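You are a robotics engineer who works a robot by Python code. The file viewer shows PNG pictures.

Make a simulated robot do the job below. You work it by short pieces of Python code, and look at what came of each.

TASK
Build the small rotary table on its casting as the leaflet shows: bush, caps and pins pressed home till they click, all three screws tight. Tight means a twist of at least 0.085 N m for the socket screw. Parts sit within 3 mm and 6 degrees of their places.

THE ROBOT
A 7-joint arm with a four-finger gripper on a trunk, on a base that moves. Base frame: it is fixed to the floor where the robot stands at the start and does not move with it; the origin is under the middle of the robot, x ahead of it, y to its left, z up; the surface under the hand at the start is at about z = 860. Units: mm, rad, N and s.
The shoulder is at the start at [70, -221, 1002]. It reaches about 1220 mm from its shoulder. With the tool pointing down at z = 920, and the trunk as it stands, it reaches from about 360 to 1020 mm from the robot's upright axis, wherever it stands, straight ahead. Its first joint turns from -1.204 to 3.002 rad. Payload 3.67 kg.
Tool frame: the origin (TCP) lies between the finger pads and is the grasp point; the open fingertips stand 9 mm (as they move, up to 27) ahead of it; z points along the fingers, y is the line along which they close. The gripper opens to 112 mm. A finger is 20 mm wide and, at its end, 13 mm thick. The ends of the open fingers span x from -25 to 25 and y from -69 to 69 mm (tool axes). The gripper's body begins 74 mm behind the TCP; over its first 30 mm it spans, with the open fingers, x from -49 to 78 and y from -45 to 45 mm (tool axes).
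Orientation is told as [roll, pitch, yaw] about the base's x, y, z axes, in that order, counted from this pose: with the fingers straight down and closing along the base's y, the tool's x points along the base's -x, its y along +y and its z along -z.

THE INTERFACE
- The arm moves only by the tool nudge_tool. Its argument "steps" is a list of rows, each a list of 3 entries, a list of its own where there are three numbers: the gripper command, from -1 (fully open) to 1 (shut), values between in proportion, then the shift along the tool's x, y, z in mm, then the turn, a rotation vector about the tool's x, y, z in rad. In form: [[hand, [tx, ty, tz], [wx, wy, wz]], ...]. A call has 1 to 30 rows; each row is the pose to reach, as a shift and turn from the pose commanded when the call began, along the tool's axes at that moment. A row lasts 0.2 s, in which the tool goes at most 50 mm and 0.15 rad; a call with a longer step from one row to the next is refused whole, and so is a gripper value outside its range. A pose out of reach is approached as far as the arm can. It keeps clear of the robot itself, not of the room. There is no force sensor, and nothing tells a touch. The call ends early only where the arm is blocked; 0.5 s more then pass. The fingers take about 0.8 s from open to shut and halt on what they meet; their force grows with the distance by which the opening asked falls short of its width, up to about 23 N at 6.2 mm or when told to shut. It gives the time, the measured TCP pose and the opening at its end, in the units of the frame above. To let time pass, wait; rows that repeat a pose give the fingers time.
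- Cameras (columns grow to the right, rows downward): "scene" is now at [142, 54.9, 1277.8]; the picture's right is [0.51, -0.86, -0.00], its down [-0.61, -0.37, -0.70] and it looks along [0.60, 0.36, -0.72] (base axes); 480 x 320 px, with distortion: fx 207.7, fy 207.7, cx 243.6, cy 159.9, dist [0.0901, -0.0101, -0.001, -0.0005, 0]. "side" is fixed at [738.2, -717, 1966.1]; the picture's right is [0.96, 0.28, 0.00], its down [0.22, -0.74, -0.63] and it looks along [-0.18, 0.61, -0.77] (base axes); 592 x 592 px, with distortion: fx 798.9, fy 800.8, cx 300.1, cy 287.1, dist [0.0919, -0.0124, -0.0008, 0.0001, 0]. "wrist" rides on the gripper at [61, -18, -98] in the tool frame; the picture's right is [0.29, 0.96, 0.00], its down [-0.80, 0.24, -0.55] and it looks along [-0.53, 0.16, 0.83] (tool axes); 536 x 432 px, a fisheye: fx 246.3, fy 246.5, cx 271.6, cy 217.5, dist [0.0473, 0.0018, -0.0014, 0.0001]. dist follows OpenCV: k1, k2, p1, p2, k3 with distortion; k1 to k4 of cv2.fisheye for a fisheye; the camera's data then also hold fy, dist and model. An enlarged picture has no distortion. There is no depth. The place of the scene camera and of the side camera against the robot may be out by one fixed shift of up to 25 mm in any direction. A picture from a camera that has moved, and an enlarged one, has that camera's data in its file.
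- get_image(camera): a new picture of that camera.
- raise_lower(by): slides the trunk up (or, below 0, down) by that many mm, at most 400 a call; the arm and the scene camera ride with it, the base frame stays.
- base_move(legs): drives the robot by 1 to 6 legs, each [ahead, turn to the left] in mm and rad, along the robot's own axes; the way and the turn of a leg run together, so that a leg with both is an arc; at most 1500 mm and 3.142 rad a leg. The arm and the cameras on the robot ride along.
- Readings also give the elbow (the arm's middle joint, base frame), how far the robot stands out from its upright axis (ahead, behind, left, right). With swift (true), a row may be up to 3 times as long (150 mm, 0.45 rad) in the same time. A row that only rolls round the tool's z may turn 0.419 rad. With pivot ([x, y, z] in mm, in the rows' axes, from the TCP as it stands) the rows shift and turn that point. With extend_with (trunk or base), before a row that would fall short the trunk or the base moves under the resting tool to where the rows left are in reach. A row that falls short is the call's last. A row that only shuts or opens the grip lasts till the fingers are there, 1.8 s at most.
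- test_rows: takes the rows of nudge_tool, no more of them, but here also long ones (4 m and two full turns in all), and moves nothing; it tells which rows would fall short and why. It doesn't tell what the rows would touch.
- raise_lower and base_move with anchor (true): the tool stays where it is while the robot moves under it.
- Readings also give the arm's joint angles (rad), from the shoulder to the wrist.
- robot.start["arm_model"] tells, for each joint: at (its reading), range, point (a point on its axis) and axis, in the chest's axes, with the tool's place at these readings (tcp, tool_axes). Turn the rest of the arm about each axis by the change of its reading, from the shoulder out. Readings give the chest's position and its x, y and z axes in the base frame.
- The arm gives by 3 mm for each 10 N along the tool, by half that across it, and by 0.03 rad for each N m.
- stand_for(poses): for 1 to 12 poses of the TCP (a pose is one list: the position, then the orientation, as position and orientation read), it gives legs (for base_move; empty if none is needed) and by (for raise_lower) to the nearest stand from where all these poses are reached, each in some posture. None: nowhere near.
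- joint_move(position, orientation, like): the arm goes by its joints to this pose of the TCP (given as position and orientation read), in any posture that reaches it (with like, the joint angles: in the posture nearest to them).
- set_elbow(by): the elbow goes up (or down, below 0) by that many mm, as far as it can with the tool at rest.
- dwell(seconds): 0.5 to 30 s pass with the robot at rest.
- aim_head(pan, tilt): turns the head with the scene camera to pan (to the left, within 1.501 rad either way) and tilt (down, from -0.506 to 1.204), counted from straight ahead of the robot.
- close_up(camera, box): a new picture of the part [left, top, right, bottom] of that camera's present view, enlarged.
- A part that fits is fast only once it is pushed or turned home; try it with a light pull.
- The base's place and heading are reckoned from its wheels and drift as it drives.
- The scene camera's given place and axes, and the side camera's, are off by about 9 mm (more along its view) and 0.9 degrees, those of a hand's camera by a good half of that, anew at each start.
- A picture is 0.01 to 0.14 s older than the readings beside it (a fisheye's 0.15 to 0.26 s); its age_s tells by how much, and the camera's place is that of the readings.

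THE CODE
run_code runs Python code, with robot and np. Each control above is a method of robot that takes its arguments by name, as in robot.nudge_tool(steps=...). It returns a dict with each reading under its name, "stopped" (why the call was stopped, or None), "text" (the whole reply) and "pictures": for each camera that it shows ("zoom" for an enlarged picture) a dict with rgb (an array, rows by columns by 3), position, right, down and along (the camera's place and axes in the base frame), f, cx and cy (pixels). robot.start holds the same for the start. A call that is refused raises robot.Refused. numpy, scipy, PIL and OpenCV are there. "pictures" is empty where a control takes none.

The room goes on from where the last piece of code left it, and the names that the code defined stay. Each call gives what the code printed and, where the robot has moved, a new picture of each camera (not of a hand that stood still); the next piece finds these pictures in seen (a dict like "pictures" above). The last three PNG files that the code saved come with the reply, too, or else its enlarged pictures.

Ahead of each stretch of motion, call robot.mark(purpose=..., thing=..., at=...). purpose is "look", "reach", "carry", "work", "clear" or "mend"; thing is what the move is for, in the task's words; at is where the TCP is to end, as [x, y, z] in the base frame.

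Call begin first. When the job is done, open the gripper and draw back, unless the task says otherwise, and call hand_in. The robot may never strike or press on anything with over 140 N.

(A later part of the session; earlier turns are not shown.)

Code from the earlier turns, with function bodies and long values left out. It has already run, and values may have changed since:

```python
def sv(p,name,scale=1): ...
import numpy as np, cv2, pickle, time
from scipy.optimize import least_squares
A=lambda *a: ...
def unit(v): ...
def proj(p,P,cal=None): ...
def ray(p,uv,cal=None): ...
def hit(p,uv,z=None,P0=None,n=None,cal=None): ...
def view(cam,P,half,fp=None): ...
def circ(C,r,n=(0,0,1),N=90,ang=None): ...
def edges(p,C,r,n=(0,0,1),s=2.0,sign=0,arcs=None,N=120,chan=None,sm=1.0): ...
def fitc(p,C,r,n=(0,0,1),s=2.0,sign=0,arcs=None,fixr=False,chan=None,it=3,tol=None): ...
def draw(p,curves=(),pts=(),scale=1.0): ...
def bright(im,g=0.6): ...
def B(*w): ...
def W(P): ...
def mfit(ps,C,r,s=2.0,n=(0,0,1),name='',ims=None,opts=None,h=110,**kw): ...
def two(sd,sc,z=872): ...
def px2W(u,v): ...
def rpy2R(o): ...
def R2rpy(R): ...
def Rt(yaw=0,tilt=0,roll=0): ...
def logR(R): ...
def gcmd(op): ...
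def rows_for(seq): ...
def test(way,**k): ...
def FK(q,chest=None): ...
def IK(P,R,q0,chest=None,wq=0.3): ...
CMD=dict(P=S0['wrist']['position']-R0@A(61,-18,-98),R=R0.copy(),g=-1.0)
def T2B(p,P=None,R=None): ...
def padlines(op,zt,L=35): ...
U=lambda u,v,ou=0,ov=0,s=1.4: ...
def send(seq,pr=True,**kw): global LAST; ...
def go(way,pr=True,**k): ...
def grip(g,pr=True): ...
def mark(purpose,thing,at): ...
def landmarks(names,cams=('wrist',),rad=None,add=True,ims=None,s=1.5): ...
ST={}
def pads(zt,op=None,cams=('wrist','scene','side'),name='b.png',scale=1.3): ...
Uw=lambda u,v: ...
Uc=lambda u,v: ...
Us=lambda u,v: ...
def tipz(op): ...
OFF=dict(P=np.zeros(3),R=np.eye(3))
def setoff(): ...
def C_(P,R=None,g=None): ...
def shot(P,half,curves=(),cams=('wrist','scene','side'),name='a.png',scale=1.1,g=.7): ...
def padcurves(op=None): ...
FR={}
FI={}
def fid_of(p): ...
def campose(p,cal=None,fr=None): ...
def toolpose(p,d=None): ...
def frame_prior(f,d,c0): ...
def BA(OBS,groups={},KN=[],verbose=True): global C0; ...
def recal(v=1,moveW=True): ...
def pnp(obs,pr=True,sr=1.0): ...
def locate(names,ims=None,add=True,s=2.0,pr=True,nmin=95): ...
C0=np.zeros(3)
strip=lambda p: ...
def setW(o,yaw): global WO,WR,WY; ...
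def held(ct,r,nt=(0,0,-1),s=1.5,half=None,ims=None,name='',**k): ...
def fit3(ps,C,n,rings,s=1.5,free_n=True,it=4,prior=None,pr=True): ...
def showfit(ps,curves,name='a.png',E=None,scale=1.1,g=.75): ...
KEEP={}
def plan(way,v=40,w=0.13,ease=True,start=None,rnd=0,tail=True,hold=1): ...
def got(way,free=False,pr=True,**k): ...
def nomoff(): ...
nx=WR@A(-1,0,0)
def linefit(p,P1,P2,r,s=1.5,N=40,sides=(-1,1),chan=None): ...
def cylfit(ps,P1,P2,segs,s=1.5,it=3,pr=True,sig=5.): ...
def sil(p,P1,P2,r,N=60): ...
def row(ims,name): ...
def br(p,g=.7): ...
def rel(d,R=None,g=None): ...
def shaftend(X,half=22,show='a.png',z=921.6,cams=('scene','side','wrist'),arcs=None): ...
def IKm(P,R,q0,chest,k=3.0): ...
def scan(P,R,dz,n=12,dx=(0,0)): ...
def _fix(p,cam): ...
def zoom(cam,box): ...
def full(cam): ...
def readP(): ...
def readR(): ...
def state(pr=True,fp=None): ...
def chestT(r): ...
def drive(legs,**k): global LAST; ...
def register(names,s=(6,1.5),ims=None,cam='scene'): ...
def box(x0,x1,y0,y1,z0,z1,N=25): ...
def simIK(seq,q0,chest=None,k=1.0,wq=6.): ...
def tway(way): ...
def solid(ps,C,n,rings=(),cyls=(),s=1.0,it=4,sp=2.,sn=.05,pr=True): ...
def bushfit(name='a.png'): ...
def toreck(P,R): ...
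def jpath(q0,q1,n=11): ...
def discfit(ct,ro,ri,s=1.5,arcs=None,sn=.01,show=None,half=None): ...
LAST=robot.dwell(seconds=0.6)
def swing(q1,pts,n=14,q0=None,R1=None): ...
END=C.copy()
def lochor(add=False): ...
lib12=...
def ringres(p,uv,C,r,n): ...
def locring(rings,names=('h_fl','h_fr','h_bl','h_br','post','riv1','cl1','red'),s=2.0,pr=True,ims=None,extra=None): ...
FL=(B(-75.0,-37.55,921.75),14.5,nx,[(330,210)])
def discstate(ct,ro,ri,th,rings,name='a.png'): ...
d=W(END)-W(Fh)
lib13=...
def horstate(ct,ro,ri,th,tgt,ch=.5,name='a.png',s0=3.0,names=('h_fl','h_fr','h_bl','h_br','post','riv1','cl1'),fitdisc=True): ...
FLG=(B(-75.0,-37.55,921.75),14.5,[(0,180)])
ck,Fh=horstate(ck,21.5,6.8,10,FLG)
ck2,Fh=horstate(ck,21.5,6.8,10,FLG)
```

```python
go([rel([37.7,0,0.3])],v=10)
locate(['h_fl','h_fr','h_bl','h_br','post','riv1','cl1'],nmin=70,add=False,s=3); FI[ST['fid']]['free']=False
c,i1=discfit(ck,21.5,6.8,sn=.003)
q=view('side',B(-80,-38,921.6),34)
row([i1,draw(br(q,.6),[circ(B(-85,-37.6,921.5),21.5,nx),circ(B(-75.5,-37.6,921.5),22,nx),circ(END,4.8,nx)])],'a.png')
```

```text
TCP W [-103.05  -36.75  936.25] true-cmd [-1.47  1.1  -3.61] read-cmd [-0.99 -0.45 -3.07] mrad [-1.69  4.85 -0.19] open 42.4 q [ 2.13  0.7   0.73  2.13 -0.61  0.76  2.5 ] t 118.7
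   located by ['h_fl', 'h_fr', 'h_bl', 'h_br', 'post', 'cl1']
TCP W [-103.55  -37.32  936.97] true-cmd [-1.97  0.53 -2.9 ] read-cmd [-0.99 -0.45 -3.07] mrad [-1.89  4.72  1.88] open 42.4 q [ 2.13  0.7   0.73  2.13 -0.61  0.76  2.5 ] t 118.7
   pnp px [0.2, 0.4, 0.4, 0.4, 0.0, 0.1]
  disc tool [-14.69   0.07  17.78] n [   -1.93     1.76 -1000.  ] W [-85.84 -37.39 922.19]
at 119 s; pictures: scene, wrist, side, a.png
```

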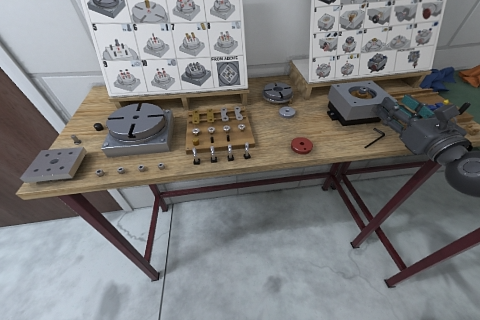

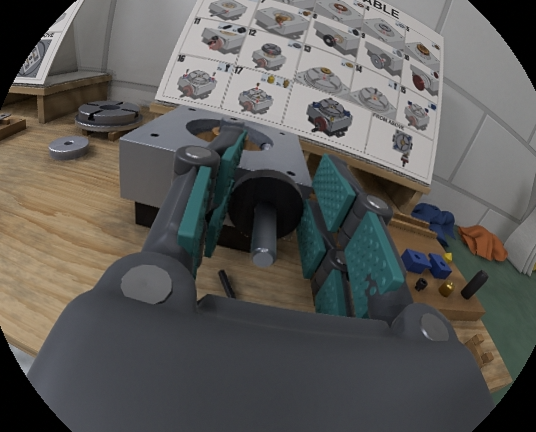

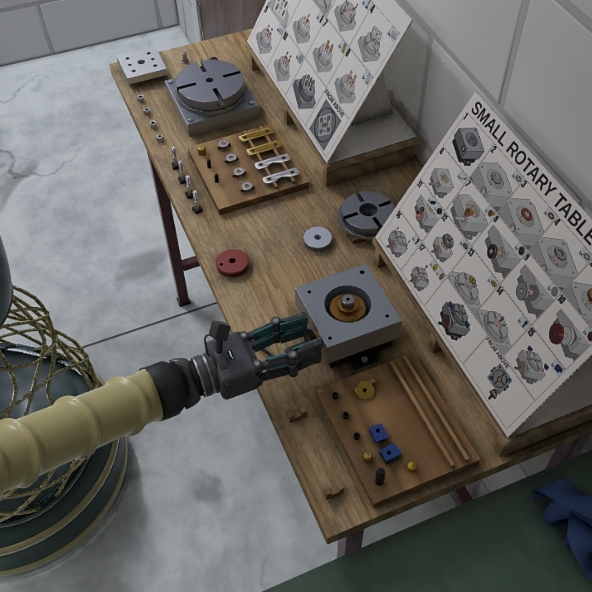

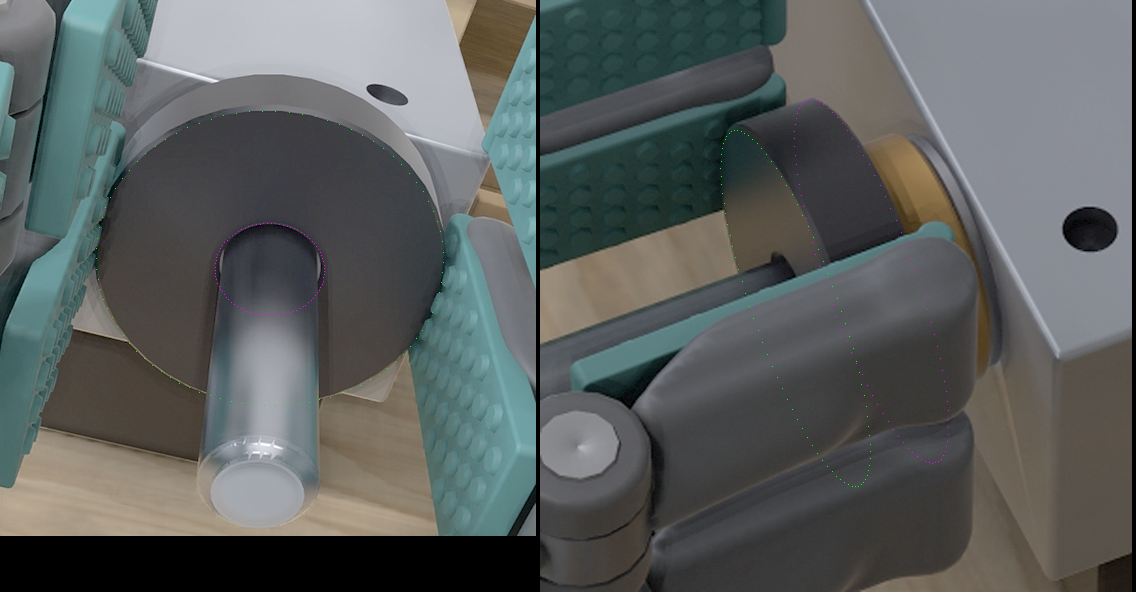

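```python
import inspect
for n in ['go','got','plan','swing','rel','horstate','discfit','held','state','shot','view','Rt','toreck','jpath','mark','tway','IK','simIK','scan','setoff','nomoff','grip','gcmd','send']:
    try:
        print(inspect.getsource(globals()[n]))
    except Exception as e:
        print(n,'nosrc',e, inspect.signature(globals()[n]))
```

```text
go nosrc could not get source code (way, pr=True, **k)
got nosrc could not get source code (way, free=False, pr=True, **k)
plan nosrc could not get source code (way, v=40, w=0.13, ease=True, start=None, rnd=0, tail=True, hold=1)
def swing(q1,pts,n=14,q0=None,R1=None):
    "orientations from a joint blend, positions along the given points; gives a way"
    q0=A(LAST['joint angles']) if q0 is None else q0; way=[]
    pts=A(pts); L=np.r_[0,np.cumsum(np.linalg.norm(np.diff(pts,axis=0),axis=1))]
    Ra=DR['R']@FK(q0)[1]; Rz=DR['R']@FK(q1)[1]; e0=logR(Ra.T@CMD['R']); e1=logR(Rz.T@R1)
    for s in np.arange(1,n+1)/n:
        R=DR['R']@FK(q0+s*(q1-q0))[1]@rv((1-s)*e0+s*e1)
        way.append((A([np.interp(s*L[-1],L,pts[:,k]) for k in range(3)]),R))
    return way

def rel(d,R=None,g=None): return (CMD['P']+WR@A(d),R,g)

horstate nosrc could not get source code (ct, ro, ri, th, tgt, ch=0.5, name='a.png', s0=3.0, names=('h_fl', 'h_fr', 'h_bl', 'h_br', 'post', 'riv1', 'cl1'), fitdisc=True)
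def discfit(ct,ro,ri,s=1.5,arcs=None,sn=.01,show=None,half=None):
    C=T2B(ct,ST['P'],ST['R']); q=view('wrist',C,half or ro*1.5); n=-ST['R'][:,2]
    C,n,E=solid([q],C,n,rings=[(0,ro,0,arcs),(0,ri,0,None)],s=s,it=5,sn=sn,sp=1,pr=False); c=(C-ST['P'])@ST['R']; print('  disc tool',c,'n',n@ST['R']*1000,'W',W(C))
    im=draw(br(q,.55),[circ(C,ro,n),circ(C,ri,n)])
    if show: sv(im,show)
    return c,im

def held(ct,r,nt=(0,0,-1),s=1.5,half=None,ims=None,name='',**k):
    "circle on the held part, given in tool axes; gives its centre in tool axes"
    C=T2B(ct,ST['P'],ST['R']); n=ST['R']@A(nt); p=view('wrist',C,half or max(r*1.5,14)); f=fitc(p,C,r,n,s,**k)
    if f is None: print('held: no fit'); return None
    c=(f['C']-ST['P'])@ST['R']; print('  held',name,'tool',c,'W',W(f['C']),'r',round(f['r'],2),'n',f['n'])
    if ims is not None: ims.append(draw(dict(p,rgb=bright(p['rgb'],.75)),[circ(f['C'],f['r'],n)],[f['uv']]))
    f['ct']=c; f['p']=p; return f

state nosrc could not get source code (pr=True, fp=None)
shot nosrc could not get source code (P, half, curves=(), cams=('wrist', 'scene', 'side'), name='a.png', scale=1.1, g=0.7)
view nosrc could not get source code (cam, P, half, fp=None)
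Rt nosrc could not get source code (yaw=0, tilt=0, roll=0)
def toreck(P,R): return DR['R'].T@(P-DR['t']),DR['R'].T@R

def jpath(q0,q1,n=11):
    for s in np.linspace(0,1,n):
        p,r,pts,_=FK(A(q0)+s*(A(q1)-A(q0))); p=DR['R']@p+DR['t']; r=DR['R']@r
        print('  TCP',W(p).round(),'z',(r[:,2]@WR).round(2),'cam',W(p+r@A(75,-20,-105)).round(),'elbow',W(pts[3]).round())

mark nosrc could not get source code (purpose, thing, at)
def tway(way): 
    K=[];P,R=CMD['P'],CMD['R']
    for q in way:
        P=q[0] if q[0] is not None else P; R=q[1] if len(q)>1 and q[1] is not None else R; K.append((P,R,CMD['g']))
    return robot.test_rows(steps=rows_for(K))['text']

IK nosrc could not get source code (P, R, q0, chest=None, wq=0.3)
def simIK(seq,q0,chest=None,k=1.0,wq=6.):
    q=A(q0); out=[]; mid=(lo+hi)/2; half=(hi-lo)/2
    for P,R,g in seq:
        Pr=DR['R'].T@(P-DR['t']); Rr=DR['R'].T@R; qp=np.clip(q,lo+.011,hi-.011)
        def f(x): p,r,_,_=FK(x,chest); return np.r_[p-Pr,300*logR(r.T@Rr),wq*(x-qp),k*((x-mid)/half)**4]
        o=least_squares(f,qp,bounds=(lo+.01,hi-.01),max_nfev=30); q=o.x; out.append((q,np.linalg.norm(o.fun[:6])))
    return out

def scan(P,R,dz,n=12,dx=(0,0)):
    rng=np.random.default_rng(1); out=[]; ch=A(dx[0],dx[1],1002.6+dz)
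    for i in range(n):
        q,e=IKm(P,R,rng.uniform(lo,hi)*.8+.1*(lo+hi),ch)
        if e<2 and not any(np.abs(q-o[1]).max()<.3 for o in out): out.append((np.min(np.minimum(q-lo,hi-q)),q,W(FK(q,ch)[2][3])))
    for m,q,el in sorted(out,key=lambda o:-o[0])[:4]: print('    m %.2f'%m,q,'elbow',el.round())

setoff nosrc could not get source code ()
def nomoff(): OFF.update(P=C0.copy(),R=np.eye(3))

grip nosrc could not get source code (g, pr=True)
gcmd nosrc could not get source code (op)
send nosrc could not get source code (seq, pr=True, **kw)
at 119 s; pictures: none, as the robot has not moved
```

```python
state()
print(CMD['g'], W(CMD['P']), OFF)
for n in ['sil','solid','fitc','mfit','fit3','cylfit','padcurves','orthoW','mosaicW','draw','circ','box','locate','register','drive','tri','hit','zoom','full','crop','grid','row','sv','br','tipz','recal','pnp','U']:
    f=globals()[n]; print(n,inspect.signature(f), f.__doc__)
print(list(KEEP.keys()))
a=view('side',B(-40,100,890),260); b=view('scene',B(-40,100,890),260)
sv(row([br(a,.7)['rgb'] if isinstance(br(a,.7),dict) else br(a,.7), br(b,.7)['rgb'] if isinstance(br(b,.7),dict) else br(b,.7)]),'a.png')
```

```text
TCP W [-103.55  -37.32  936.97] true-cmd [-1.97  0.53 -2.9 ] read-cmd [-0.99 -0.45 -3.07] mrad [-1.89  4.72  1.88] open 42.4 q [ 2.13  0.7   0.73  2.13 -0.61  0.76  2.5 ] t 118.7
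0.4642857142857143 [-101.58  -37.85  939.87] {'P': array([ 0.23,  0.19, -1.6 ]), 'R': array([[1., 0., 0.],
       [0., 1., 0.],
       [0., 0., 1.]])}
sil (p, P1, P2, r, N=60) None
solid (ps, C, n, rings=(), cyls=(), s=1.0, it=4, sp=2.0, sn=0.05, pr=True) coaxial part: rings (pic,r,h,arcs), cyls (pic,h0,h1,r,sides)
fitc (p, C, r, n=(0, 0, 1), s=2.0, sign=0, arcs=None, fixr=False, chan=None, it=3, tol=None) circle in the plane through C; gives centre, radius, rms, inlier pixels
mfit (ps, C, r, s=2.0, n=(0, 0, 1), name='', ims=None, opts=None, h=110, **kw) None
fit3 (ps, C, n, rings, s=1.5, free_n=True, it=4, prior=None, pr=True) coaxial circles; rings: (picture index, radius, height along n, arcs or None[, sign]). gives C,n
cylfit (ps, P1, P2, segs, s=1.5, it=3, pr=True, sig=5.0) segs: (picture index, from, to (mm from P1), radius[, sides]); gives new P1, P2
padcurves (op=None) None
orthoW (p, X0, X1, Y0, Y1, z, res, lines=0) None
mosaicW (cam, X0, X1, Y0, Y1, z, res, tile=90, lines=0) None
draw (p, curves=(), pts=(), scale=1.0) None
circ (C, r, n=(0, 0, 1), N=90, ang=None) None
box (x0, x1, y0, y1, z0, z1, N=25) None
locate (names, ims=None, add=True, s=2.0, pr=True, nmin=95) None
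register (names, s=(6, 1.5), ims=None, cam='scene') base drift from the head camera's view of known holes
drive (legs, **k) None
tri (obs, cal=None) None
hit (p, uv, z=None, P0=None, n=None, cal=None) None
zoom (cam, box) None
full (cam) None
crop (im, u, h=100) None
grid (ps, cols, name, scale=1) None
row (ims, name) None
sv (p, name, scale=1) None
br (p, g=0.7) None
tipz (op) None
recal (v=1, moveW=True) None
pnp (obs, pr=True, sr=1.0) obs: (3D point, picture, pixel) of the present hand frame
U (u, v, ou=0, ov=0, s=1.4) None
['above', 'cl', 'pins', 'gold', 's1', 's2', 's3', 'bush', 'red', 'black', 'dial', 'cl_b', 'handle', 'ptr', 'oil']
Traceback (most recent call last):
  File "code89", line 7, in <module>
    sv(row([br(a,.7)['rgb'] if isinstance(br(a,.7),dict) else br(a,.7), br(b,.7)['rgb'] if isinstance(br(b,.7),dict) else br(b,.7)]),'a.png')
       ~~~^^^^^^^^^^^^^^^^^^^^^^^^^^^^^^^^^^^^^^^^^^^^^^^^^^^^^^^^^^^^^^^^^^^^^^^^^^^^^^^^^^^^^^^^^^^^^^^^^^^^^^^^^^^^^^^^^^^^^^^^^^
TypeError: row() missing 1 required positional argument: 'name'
at 119 s; pictures: 1262_zoom.png, 1264_zoom.png
```

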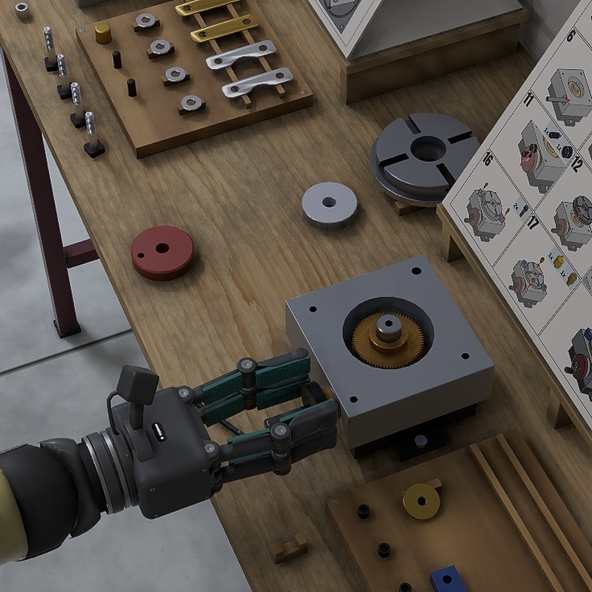

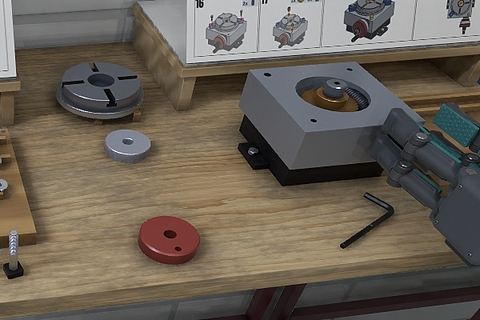

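```python
f=full('scene'); sv(f,'a.png',scale=2)
g=full('wrist'); sv(g,'b.png',scale=1.6)
h=full('side'); sv(h,'c.png',scale=1.5)
```

```text
at 119 s; pictures: a.png, b.png, c.png
```

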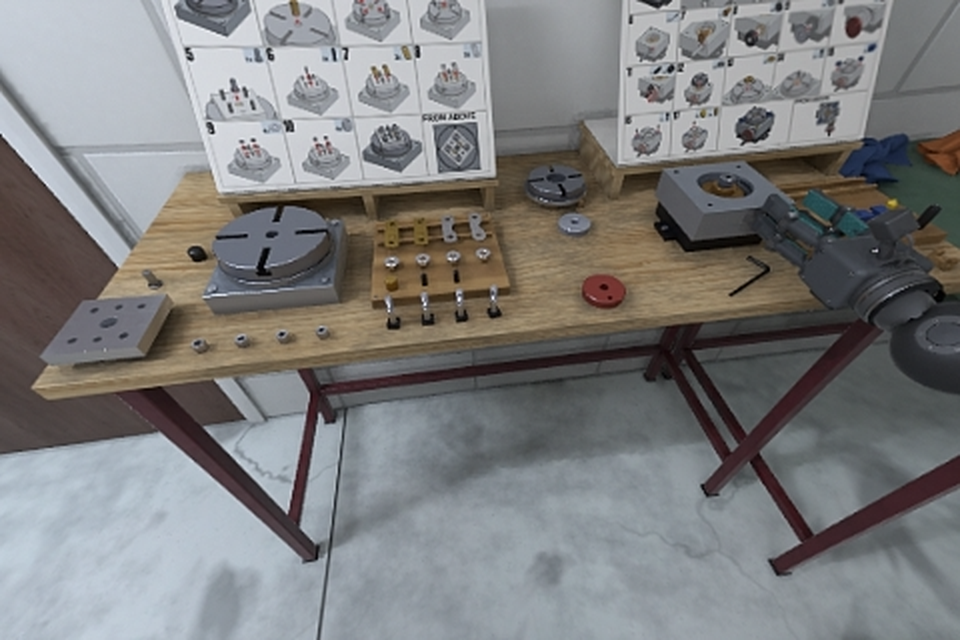

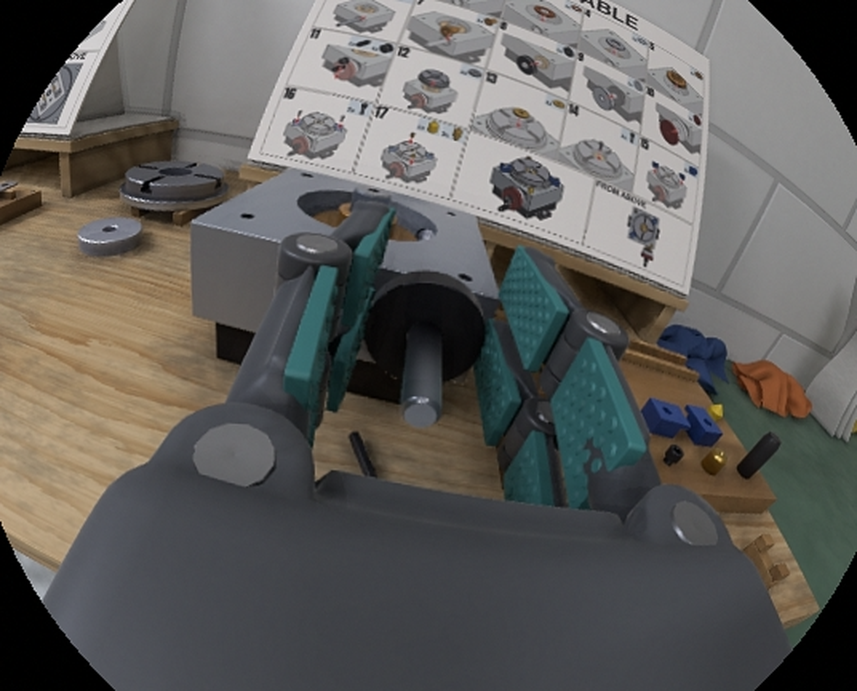

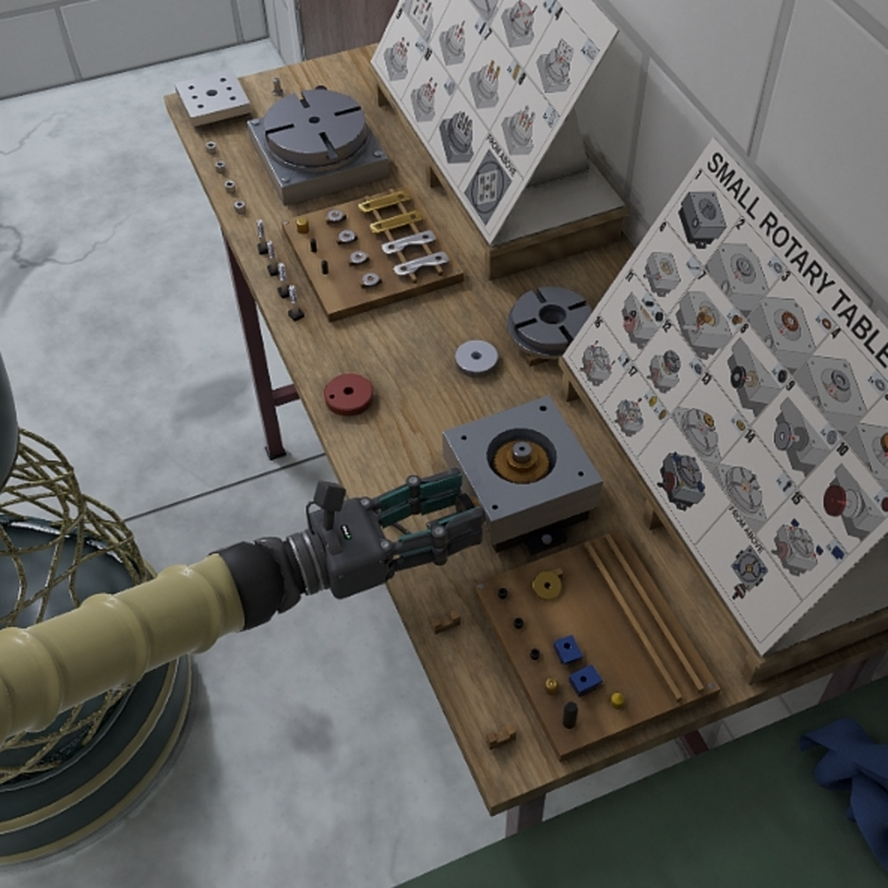

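```python
s=1/1.6
def zz(cam,b): 
    p=zoom(cam,[int(x) for x in b]); return p
ims=[zz('wrist',A(580,50,660,135)*s),zz('wrist',A(640,80,720,165)*s),zz('wrist',A(305,20,405,100)*s)]
row([bright(i['rgb'],.85) for i in ims],'a.png')
ims=[zz('wrist',A(480,135,580,235)*s),zz('wrist',A(590,180,700,280)*s),zz('wrist',A(635,140,705,215)*s)]
row([bright(i['rgb'],.85) for i in ims],'b.png')
ims=[zz('side',A(755,400,835,485)/1.5),zz('side',A(810,450,888,535)/1.5),zz('side',A(600,280,680,360)/1.5)]
row([bright(i['rgb'],.85) for i in ims],'c.png')
```

```text
at 119 s; pictures: a.png, b.png, c.png
```

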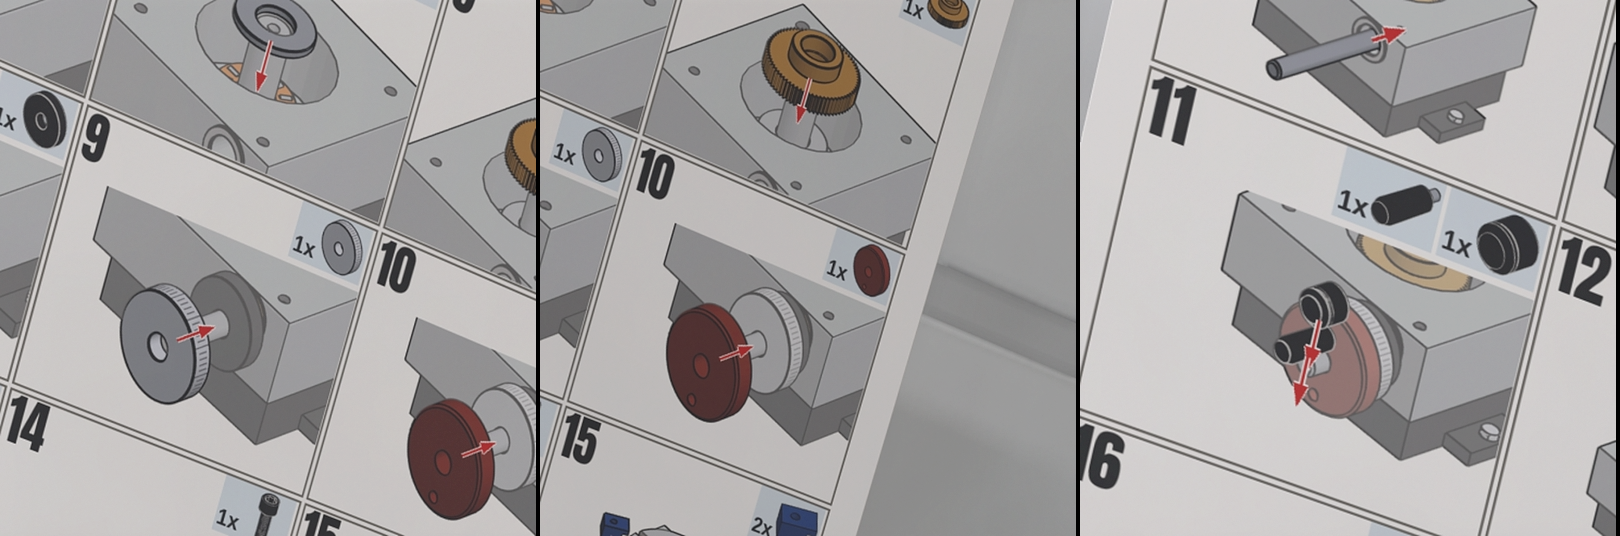

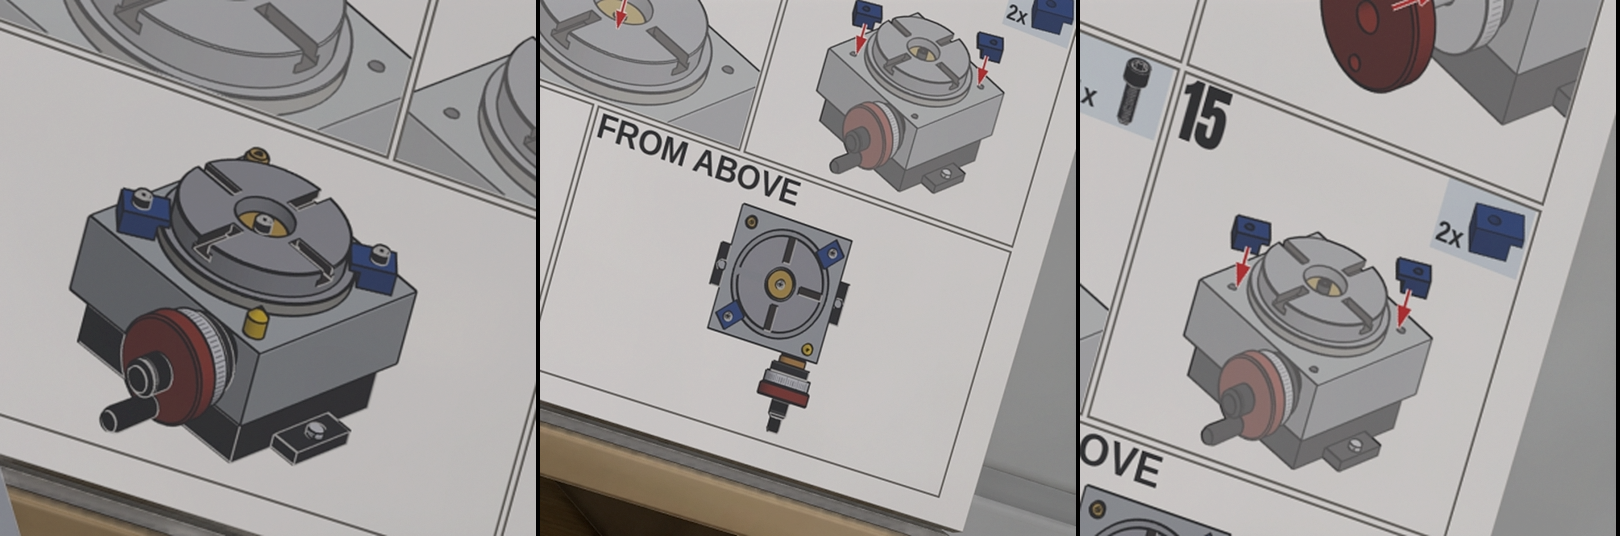

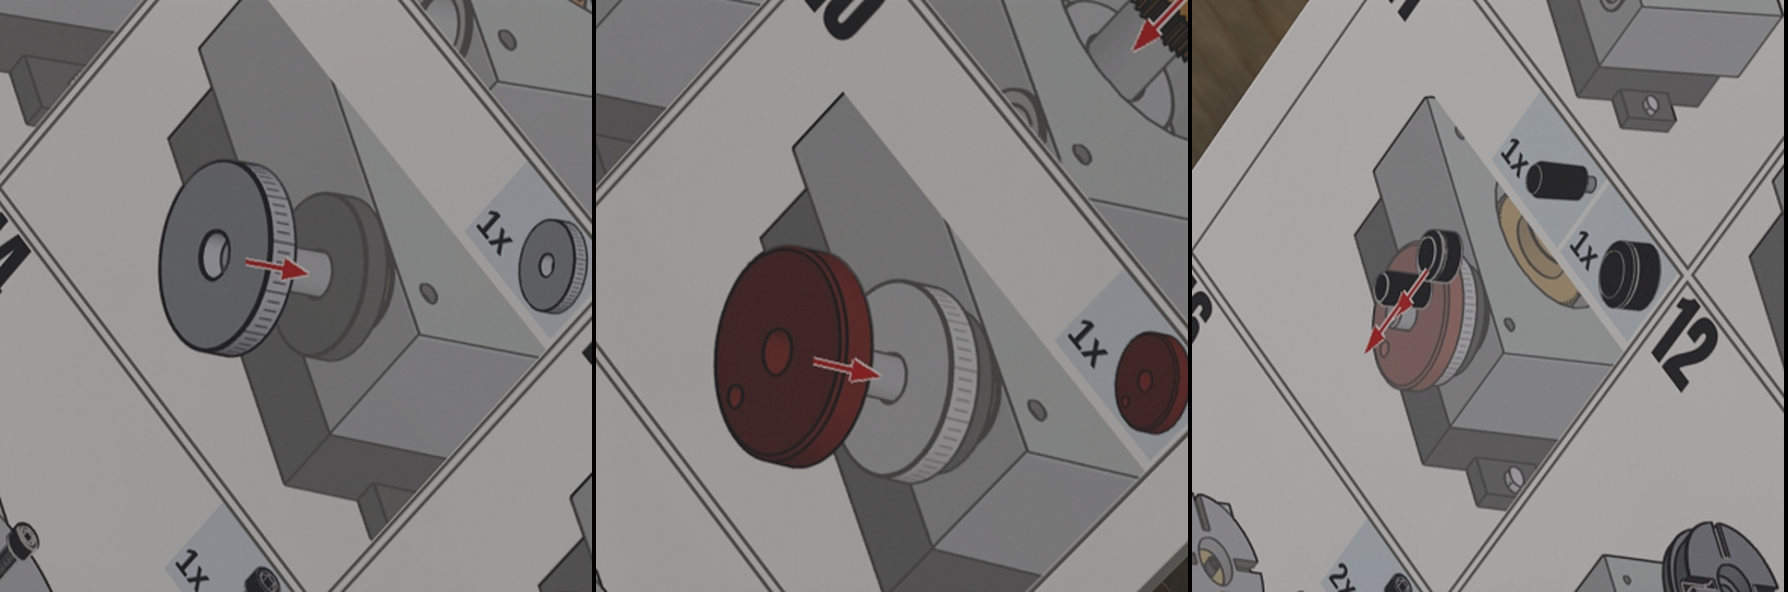

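```python
Rd=Rt(-48); DIAL=B(38.5,205.2,872)
Pd=DIAL+Rd@A(15,0,0); Pd[2]=860+1+tipz(52)+42
print(W(Pd), tipz(52), tipz(66))
qd,e=IK(*toreck(Pd,Rd),A([2.0,0.6,0.75,1.8,-0.3,1.3,1.3]),wq=3); print(qd,e)
q0=A(LAST['joint angles'])
jpath(q0,qd,7)
back=CMD['P']+WR@A(-62,0,0)
way=[(back,CMD['R'],gcmd(68))]+swing(qd,[back,B(-185,-25,948),B(-175,50,975),B(-90,160,985),B(10,212,965),Pd],R1=Rd)
print(tway(way))
for P,R,*_ in way: print(W(P).round(), (R[:,2]@WR).round(2), 'tip',W(P+R@A(0,0,26)).round(),'box',W(P+R@A(-49,0,-90)).round(),'cam',W(P+R@A(85,-18,-100)).round())
```

```text
[ 28.46 216.35 929.58] 25.949142717933896 24.07408184500232
[ 2.38 -0.22  0.74  1.38 -0.4  -1.08  1.03] 0.12313457154151192
  TCP [-105.  -40.  938.] z [ 1. -0. -0.] cam [-209.  -19. 1013.] elbow [-691. -205. 1201.]
  TCP [-45.   3. 918.] z [ 0.96  0.16 -0.24] cam [-137.   33. 1005.] elbow [-627. -171. 1240.]
  TCP [ -3.  45. 902.] z [ 0.84  0.25 -0.48] cam [-87.  84. 994.] elbow [-569. -125. 1276.]
  TCP [ 23.  85. 894.] z [ 0.67  0.27 -0.69] cam [-57. 131. 986.] elbow [-516.  -68. 1306.]
  TCP [ 36. 125. 896.] z [ 0.46  0.23 -0.86] cam [-42. 174. 989.] elbow [-471.   -3. 1329.]
  TCP [ 37. 168. 908.] z [ 0.23  0.13 -0.96] cam [ -37.  215. 1005.] elbow [-432.   68. 1344.]
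  TCP [ 28. 216. 930.] z [ 0.  0. -1.] cam [ -37.  259. 1035.] elbow [-402.  144. 1349.]
every row is in reach
[-164.  -38.  940.] [ 1.  0. -0.] tip [-138.  -38.  940.] box [-254.  -38.  891.] cam [-264.  -20. 1025.]
[-185.  -23.  949.] [ 0.99  0.08 -0.1 ] tip [-159.  -21.  946.] box [-278.  -37.  910.] cam [-278.    1. 1040.]
[-181.    4.  958.] [ 0.97  0.14 -0.21] tip [-156.    8.  953.] box [-276.  -24.  931.] cam [-269.   33. 1053.]
[-178.   31.  968.] [ 0.93  0.19 -0.31] tip [-153.   36.  960.] box [-271.  -10.  954.] cam [-260.   66. 1065.]
[-170.   56.  976.] [ 0.88  0.23 -0.41] tip [-147.   62.  965.] box [-259.    6.  975.] cam [-249.   98. 1074.]
[-153.   79.  978.] [ 0.82  0.26 -0.51] tip [-131.   86.  964.] box [-235.   20.  991.] cam [-229.  126. 1075.]
[-135.  101.  980.] [ 0.75  0.27 -0.61] tip [-116.  108.  964.] box [-209.   36. 1008.] cam [-210.  153. 1076.]
[-118.  124.  982.] [ 0.67  0.27 -0.69] tip [-100.  131.  964.] box [-181.   55. 1023.] cam [-192.  179. 1077.]
[-100.  147.  984.] [ 0.58  0.26 -0.77] tip [-85. 153. 964.] box [-152.   77. 1038.] cam [-174.  204. 1077.]
[-80. 165. 983.] [ 0.49  0.24 -0.84] tip [-67. 171. 961.] box [-118.   96. 1048.] cam [-154.  224. 1075.]
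[-55. 178. 978.] [ 0.39  0.2  -0.9 ] tip [-45. 184. 955.] box [ -79.  113. 1053.] cam [-130.  237. 1070.]
[-30. 191. 973.] [ 0.3   0.16 -0.94] tip [-22. 195. 949.] box [ -40.  131. 1055.] cam [-105.  249. 1066.]
[ -5. 204. 968.] [ 0.2   0.11 -0.97] tip [  0. 207. 943.] box [  -0.  151. 1055.] cam [ -79.  260. 1062.]
[ 15. 213. 955.] [ 0.1   0.06 -0.99] tip [ 18. 215. 929.] box [  34.  168. 1045.] cam [ -58.  267. 1051.]
[ 28. 216. 930.] [ 0.  0. -1.] tip [ 28. 216. 904.] box [  61.  180. 1020.] cam [ -42.  267. 1030.]
at 119 s; pictures: scene, wrist, side
```

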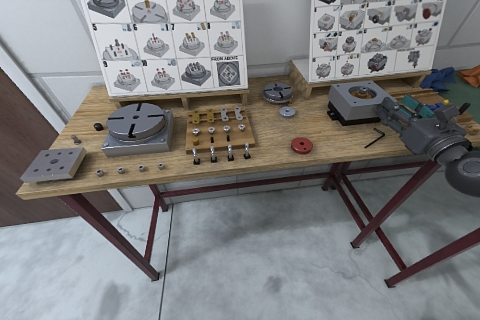

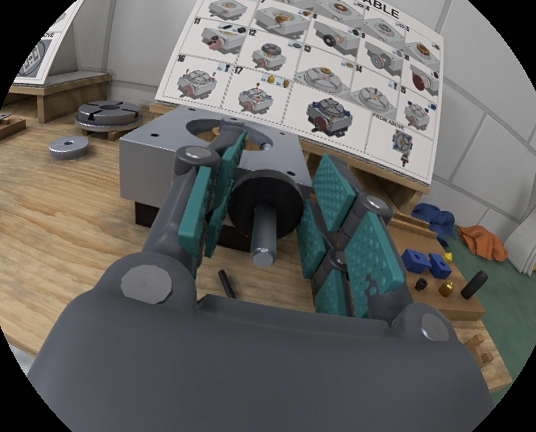

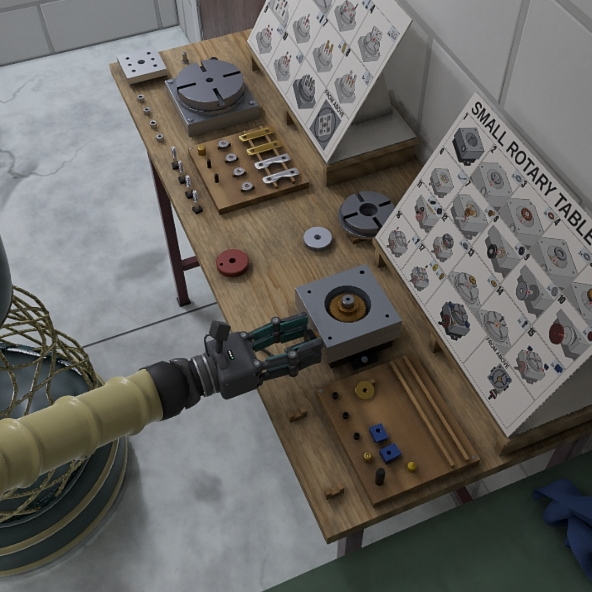

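```python
mark('clear','black collar',back)
grip(gcmd(68))
nomoff()
go([(back,CMD['R'])],v=30,tail=False,hold=0)
mark('reach','grey dial',Pd)
got(way[1:],v=38,w=.13,rnd=12)
state()
ims=[]
q=view('wrist',DIAL,40)
f=fitc(q,DIAL,25.5,s=3.); f2=fitc(q,DIAL,6.8,s=3.)
print(W(f['C']),f['r'],f['n'],W(f2['C']),f2['r'])
row([draw(br(q,.8),[circ(f['C'],f['r']),circ(f2['C'],f2['r'])]),bright(view('side',B(-85,-37,921),45)['rgb'],.6)],'a.png')
```

```text
TCP W [-101.92  -37.17  936.92] true-cmd [-0.34  0.68 -2.94] read-cmd [ 1.02 -1.47 -2.37] mrad [ 7.61  4.48 -1.92] open 67.8 q [ 2.13  0.7   0.74  2.13 -0.61  0.75  2.51] t 119.4
TCP W [-164.23  -34.71  937.88] true-cmd [-0.65  3.14 -1.99] read-cmd [ 0.15  0.31 -1.37] mrad [6.13 6.25 1.78] open 67.8 q [ 2.18  0.81  0.68  2.25 -0.64  0.76  2.47] t 120.4
TCP W [ 27.36 215.37 927.21] true-cmd [-0.4  -0.63 -3.02] read-cmd [ 1.21 -0.61 -2.94] mrad [-0.4   1.78 -3.41] open 67.8 q [ 2.19 -0.06  1.02  1.38 -0.8  -1.23  1.27] t 125.6
TCP W [ 27.36 215.37 927.21] true-cmd [-0.4  -0.63 -3.02] read-cmd [ 1.21 -0.61 -2.94] mrad [-0.4   1.78 -3.41] open 67.8 q [ 2.19 -0.06  1.02  1.38 -0.8  -1.23  1.27] t 125.6
[ 37.63 205.16 872.  ] 25.604011332158525 115 [ 37.7  205.14 872.  ] 6.195462550012218
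at 126 s; pictures: scene, wrist, side, a.png
```

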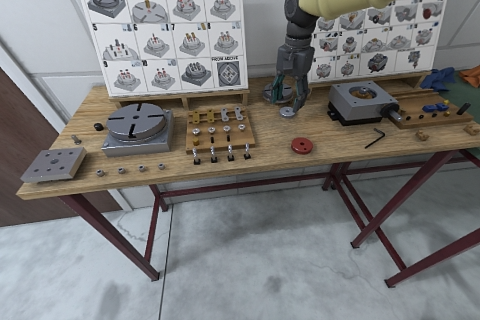

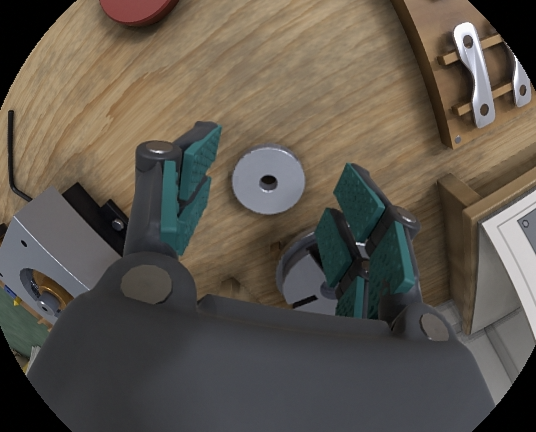

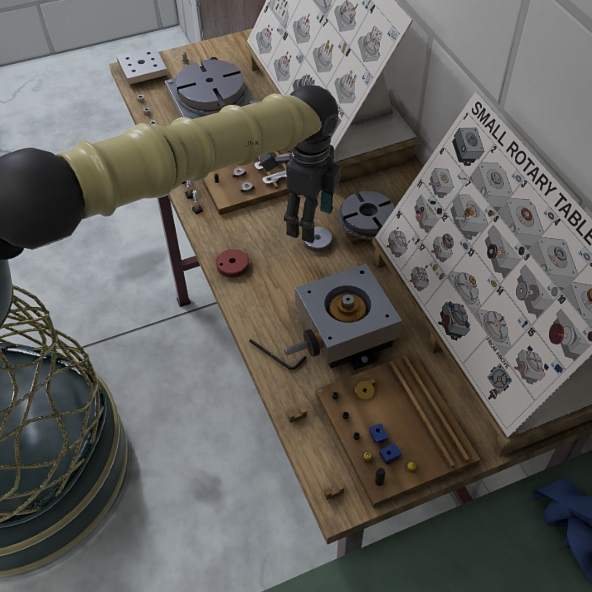

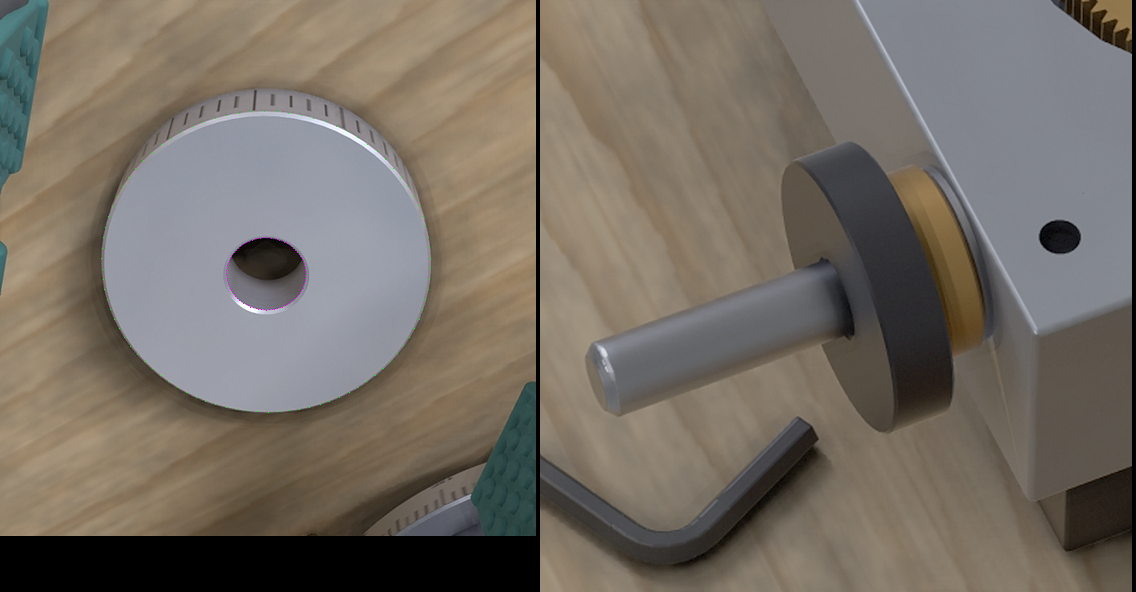

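```python
DIAL=(f['C']+f2['C'])/2
setoff()
Pg=DIAL+Rd@A(15,0,0); Pg[2]=887.6
mark('reach','grey dial',Pg)
got([(Pg+A(0,0,18),Rd),(Pg,Rd,gcmd(64))],v=22)
c,im=discfit(A(-15,0,15.6),25.6,6.2,s=2.5,half=48)
row([im,bright(view('side',DIAL,60)['rgb'],.7),bright(view('scene',DIAL,60)['rgb'],.7)],'a.png')
```

```text
TCP W [ 28.57 217.75 888.84] true-cmd [ 0.55  0.82 -2.41] read-cmd [ 0.8  -0.76 -2.16] mrad [ 0.25  2.38 -6.08] open 64.6 q [ 2.16 -0.07  1.    1.4  -0.82 -1.18  1.29] t 127.1
  disc tool [-14.54  -0.84  15.41] n [   -1.72    -0.79 -1000.  ] W [ 37.64 206.36 873.42]
at 127 s; pictures: scene, wrist, side, a.png
```

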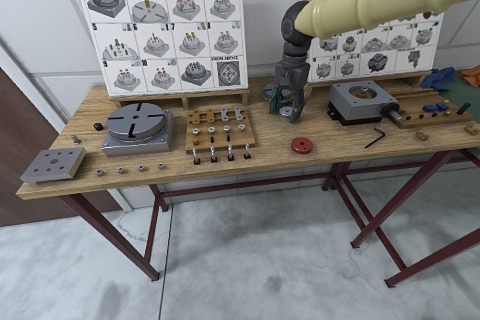

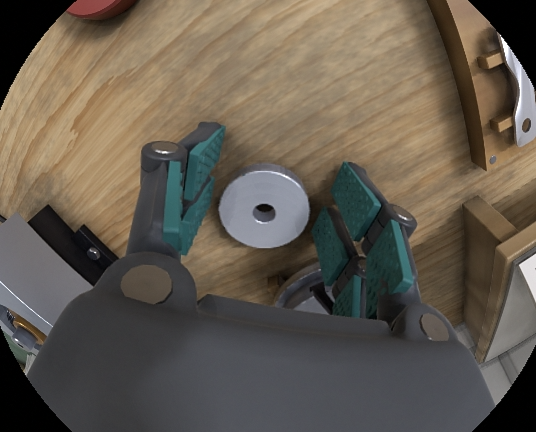

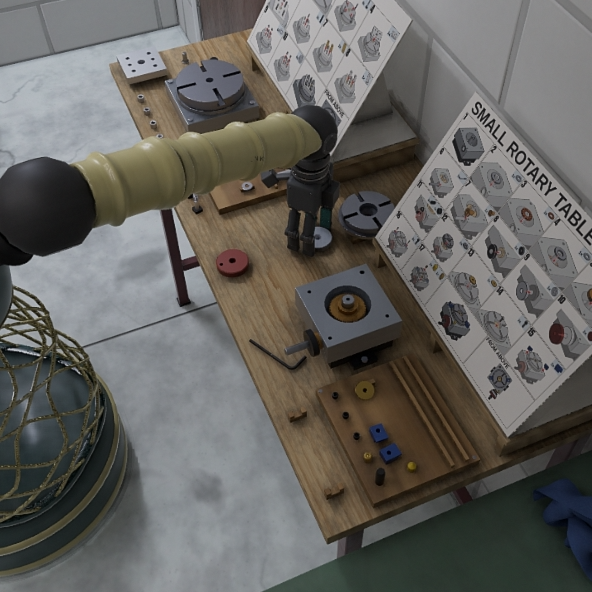

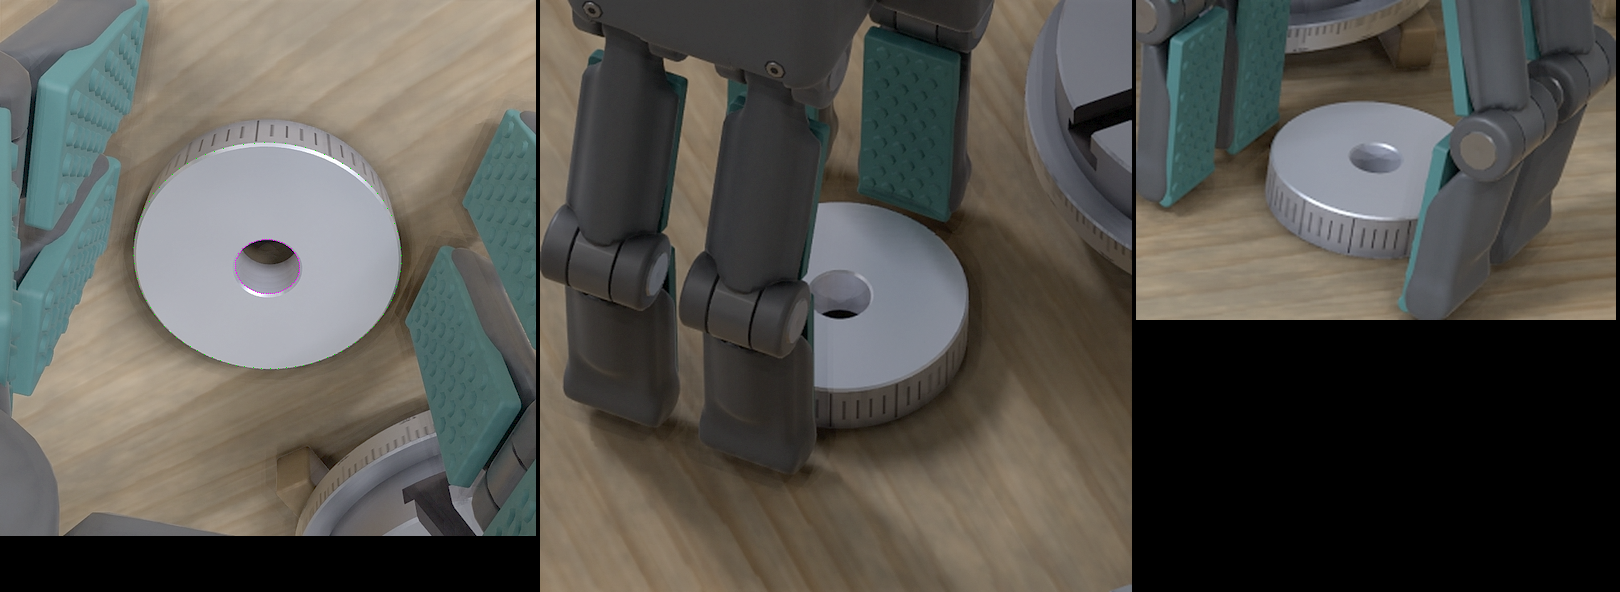

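```python
grip(gcmd(38))
mark('carry','grey dial',Pg+A(0,0,30))
go([rel([-4,0,26])],v=20)
ct,im=discfit(c,25.6,6.2,s=2.5,half=48)
row([im,bright(view('side',T2B(ct,ST['P'],ST['R']),60)['rgb'],.7),bright(view('scene',T2B(ct,ST['P'],ST['R']),60)['rgb'],.7)],'a.png')
```

```text
TCP W [ 28.54 217.55 888.54] true-cmd [ 0.51  0.62 -2.71] read-cmd [ 0.81 -0.9  -2.56] mrad [ 0.42  2.26 -6.07] open 50.3 q [ 2.16 -0.07  1.    1.4  -0.82 -1.18  1.29] t 127.7
TCP W [ 24.2  216.98 915.6 ] true-cmd [ 0.17  0.06 -1.65] read-cmd [ 0.3   0.24 -2.86] mrad [ 1.61  2.3  -5.96] open 50.3 q [ 2.18 -0.06  1.02  1.41 -0.81 -1.21  1.28] t 129.1
  disc tool [-14.48  -0.15  15.4 ] n [    2.32    -1.91 -1000.  ] W [ 33.74 206.13 900.18]
at 129 s; pictures: scene, wrist, side, a.png
```

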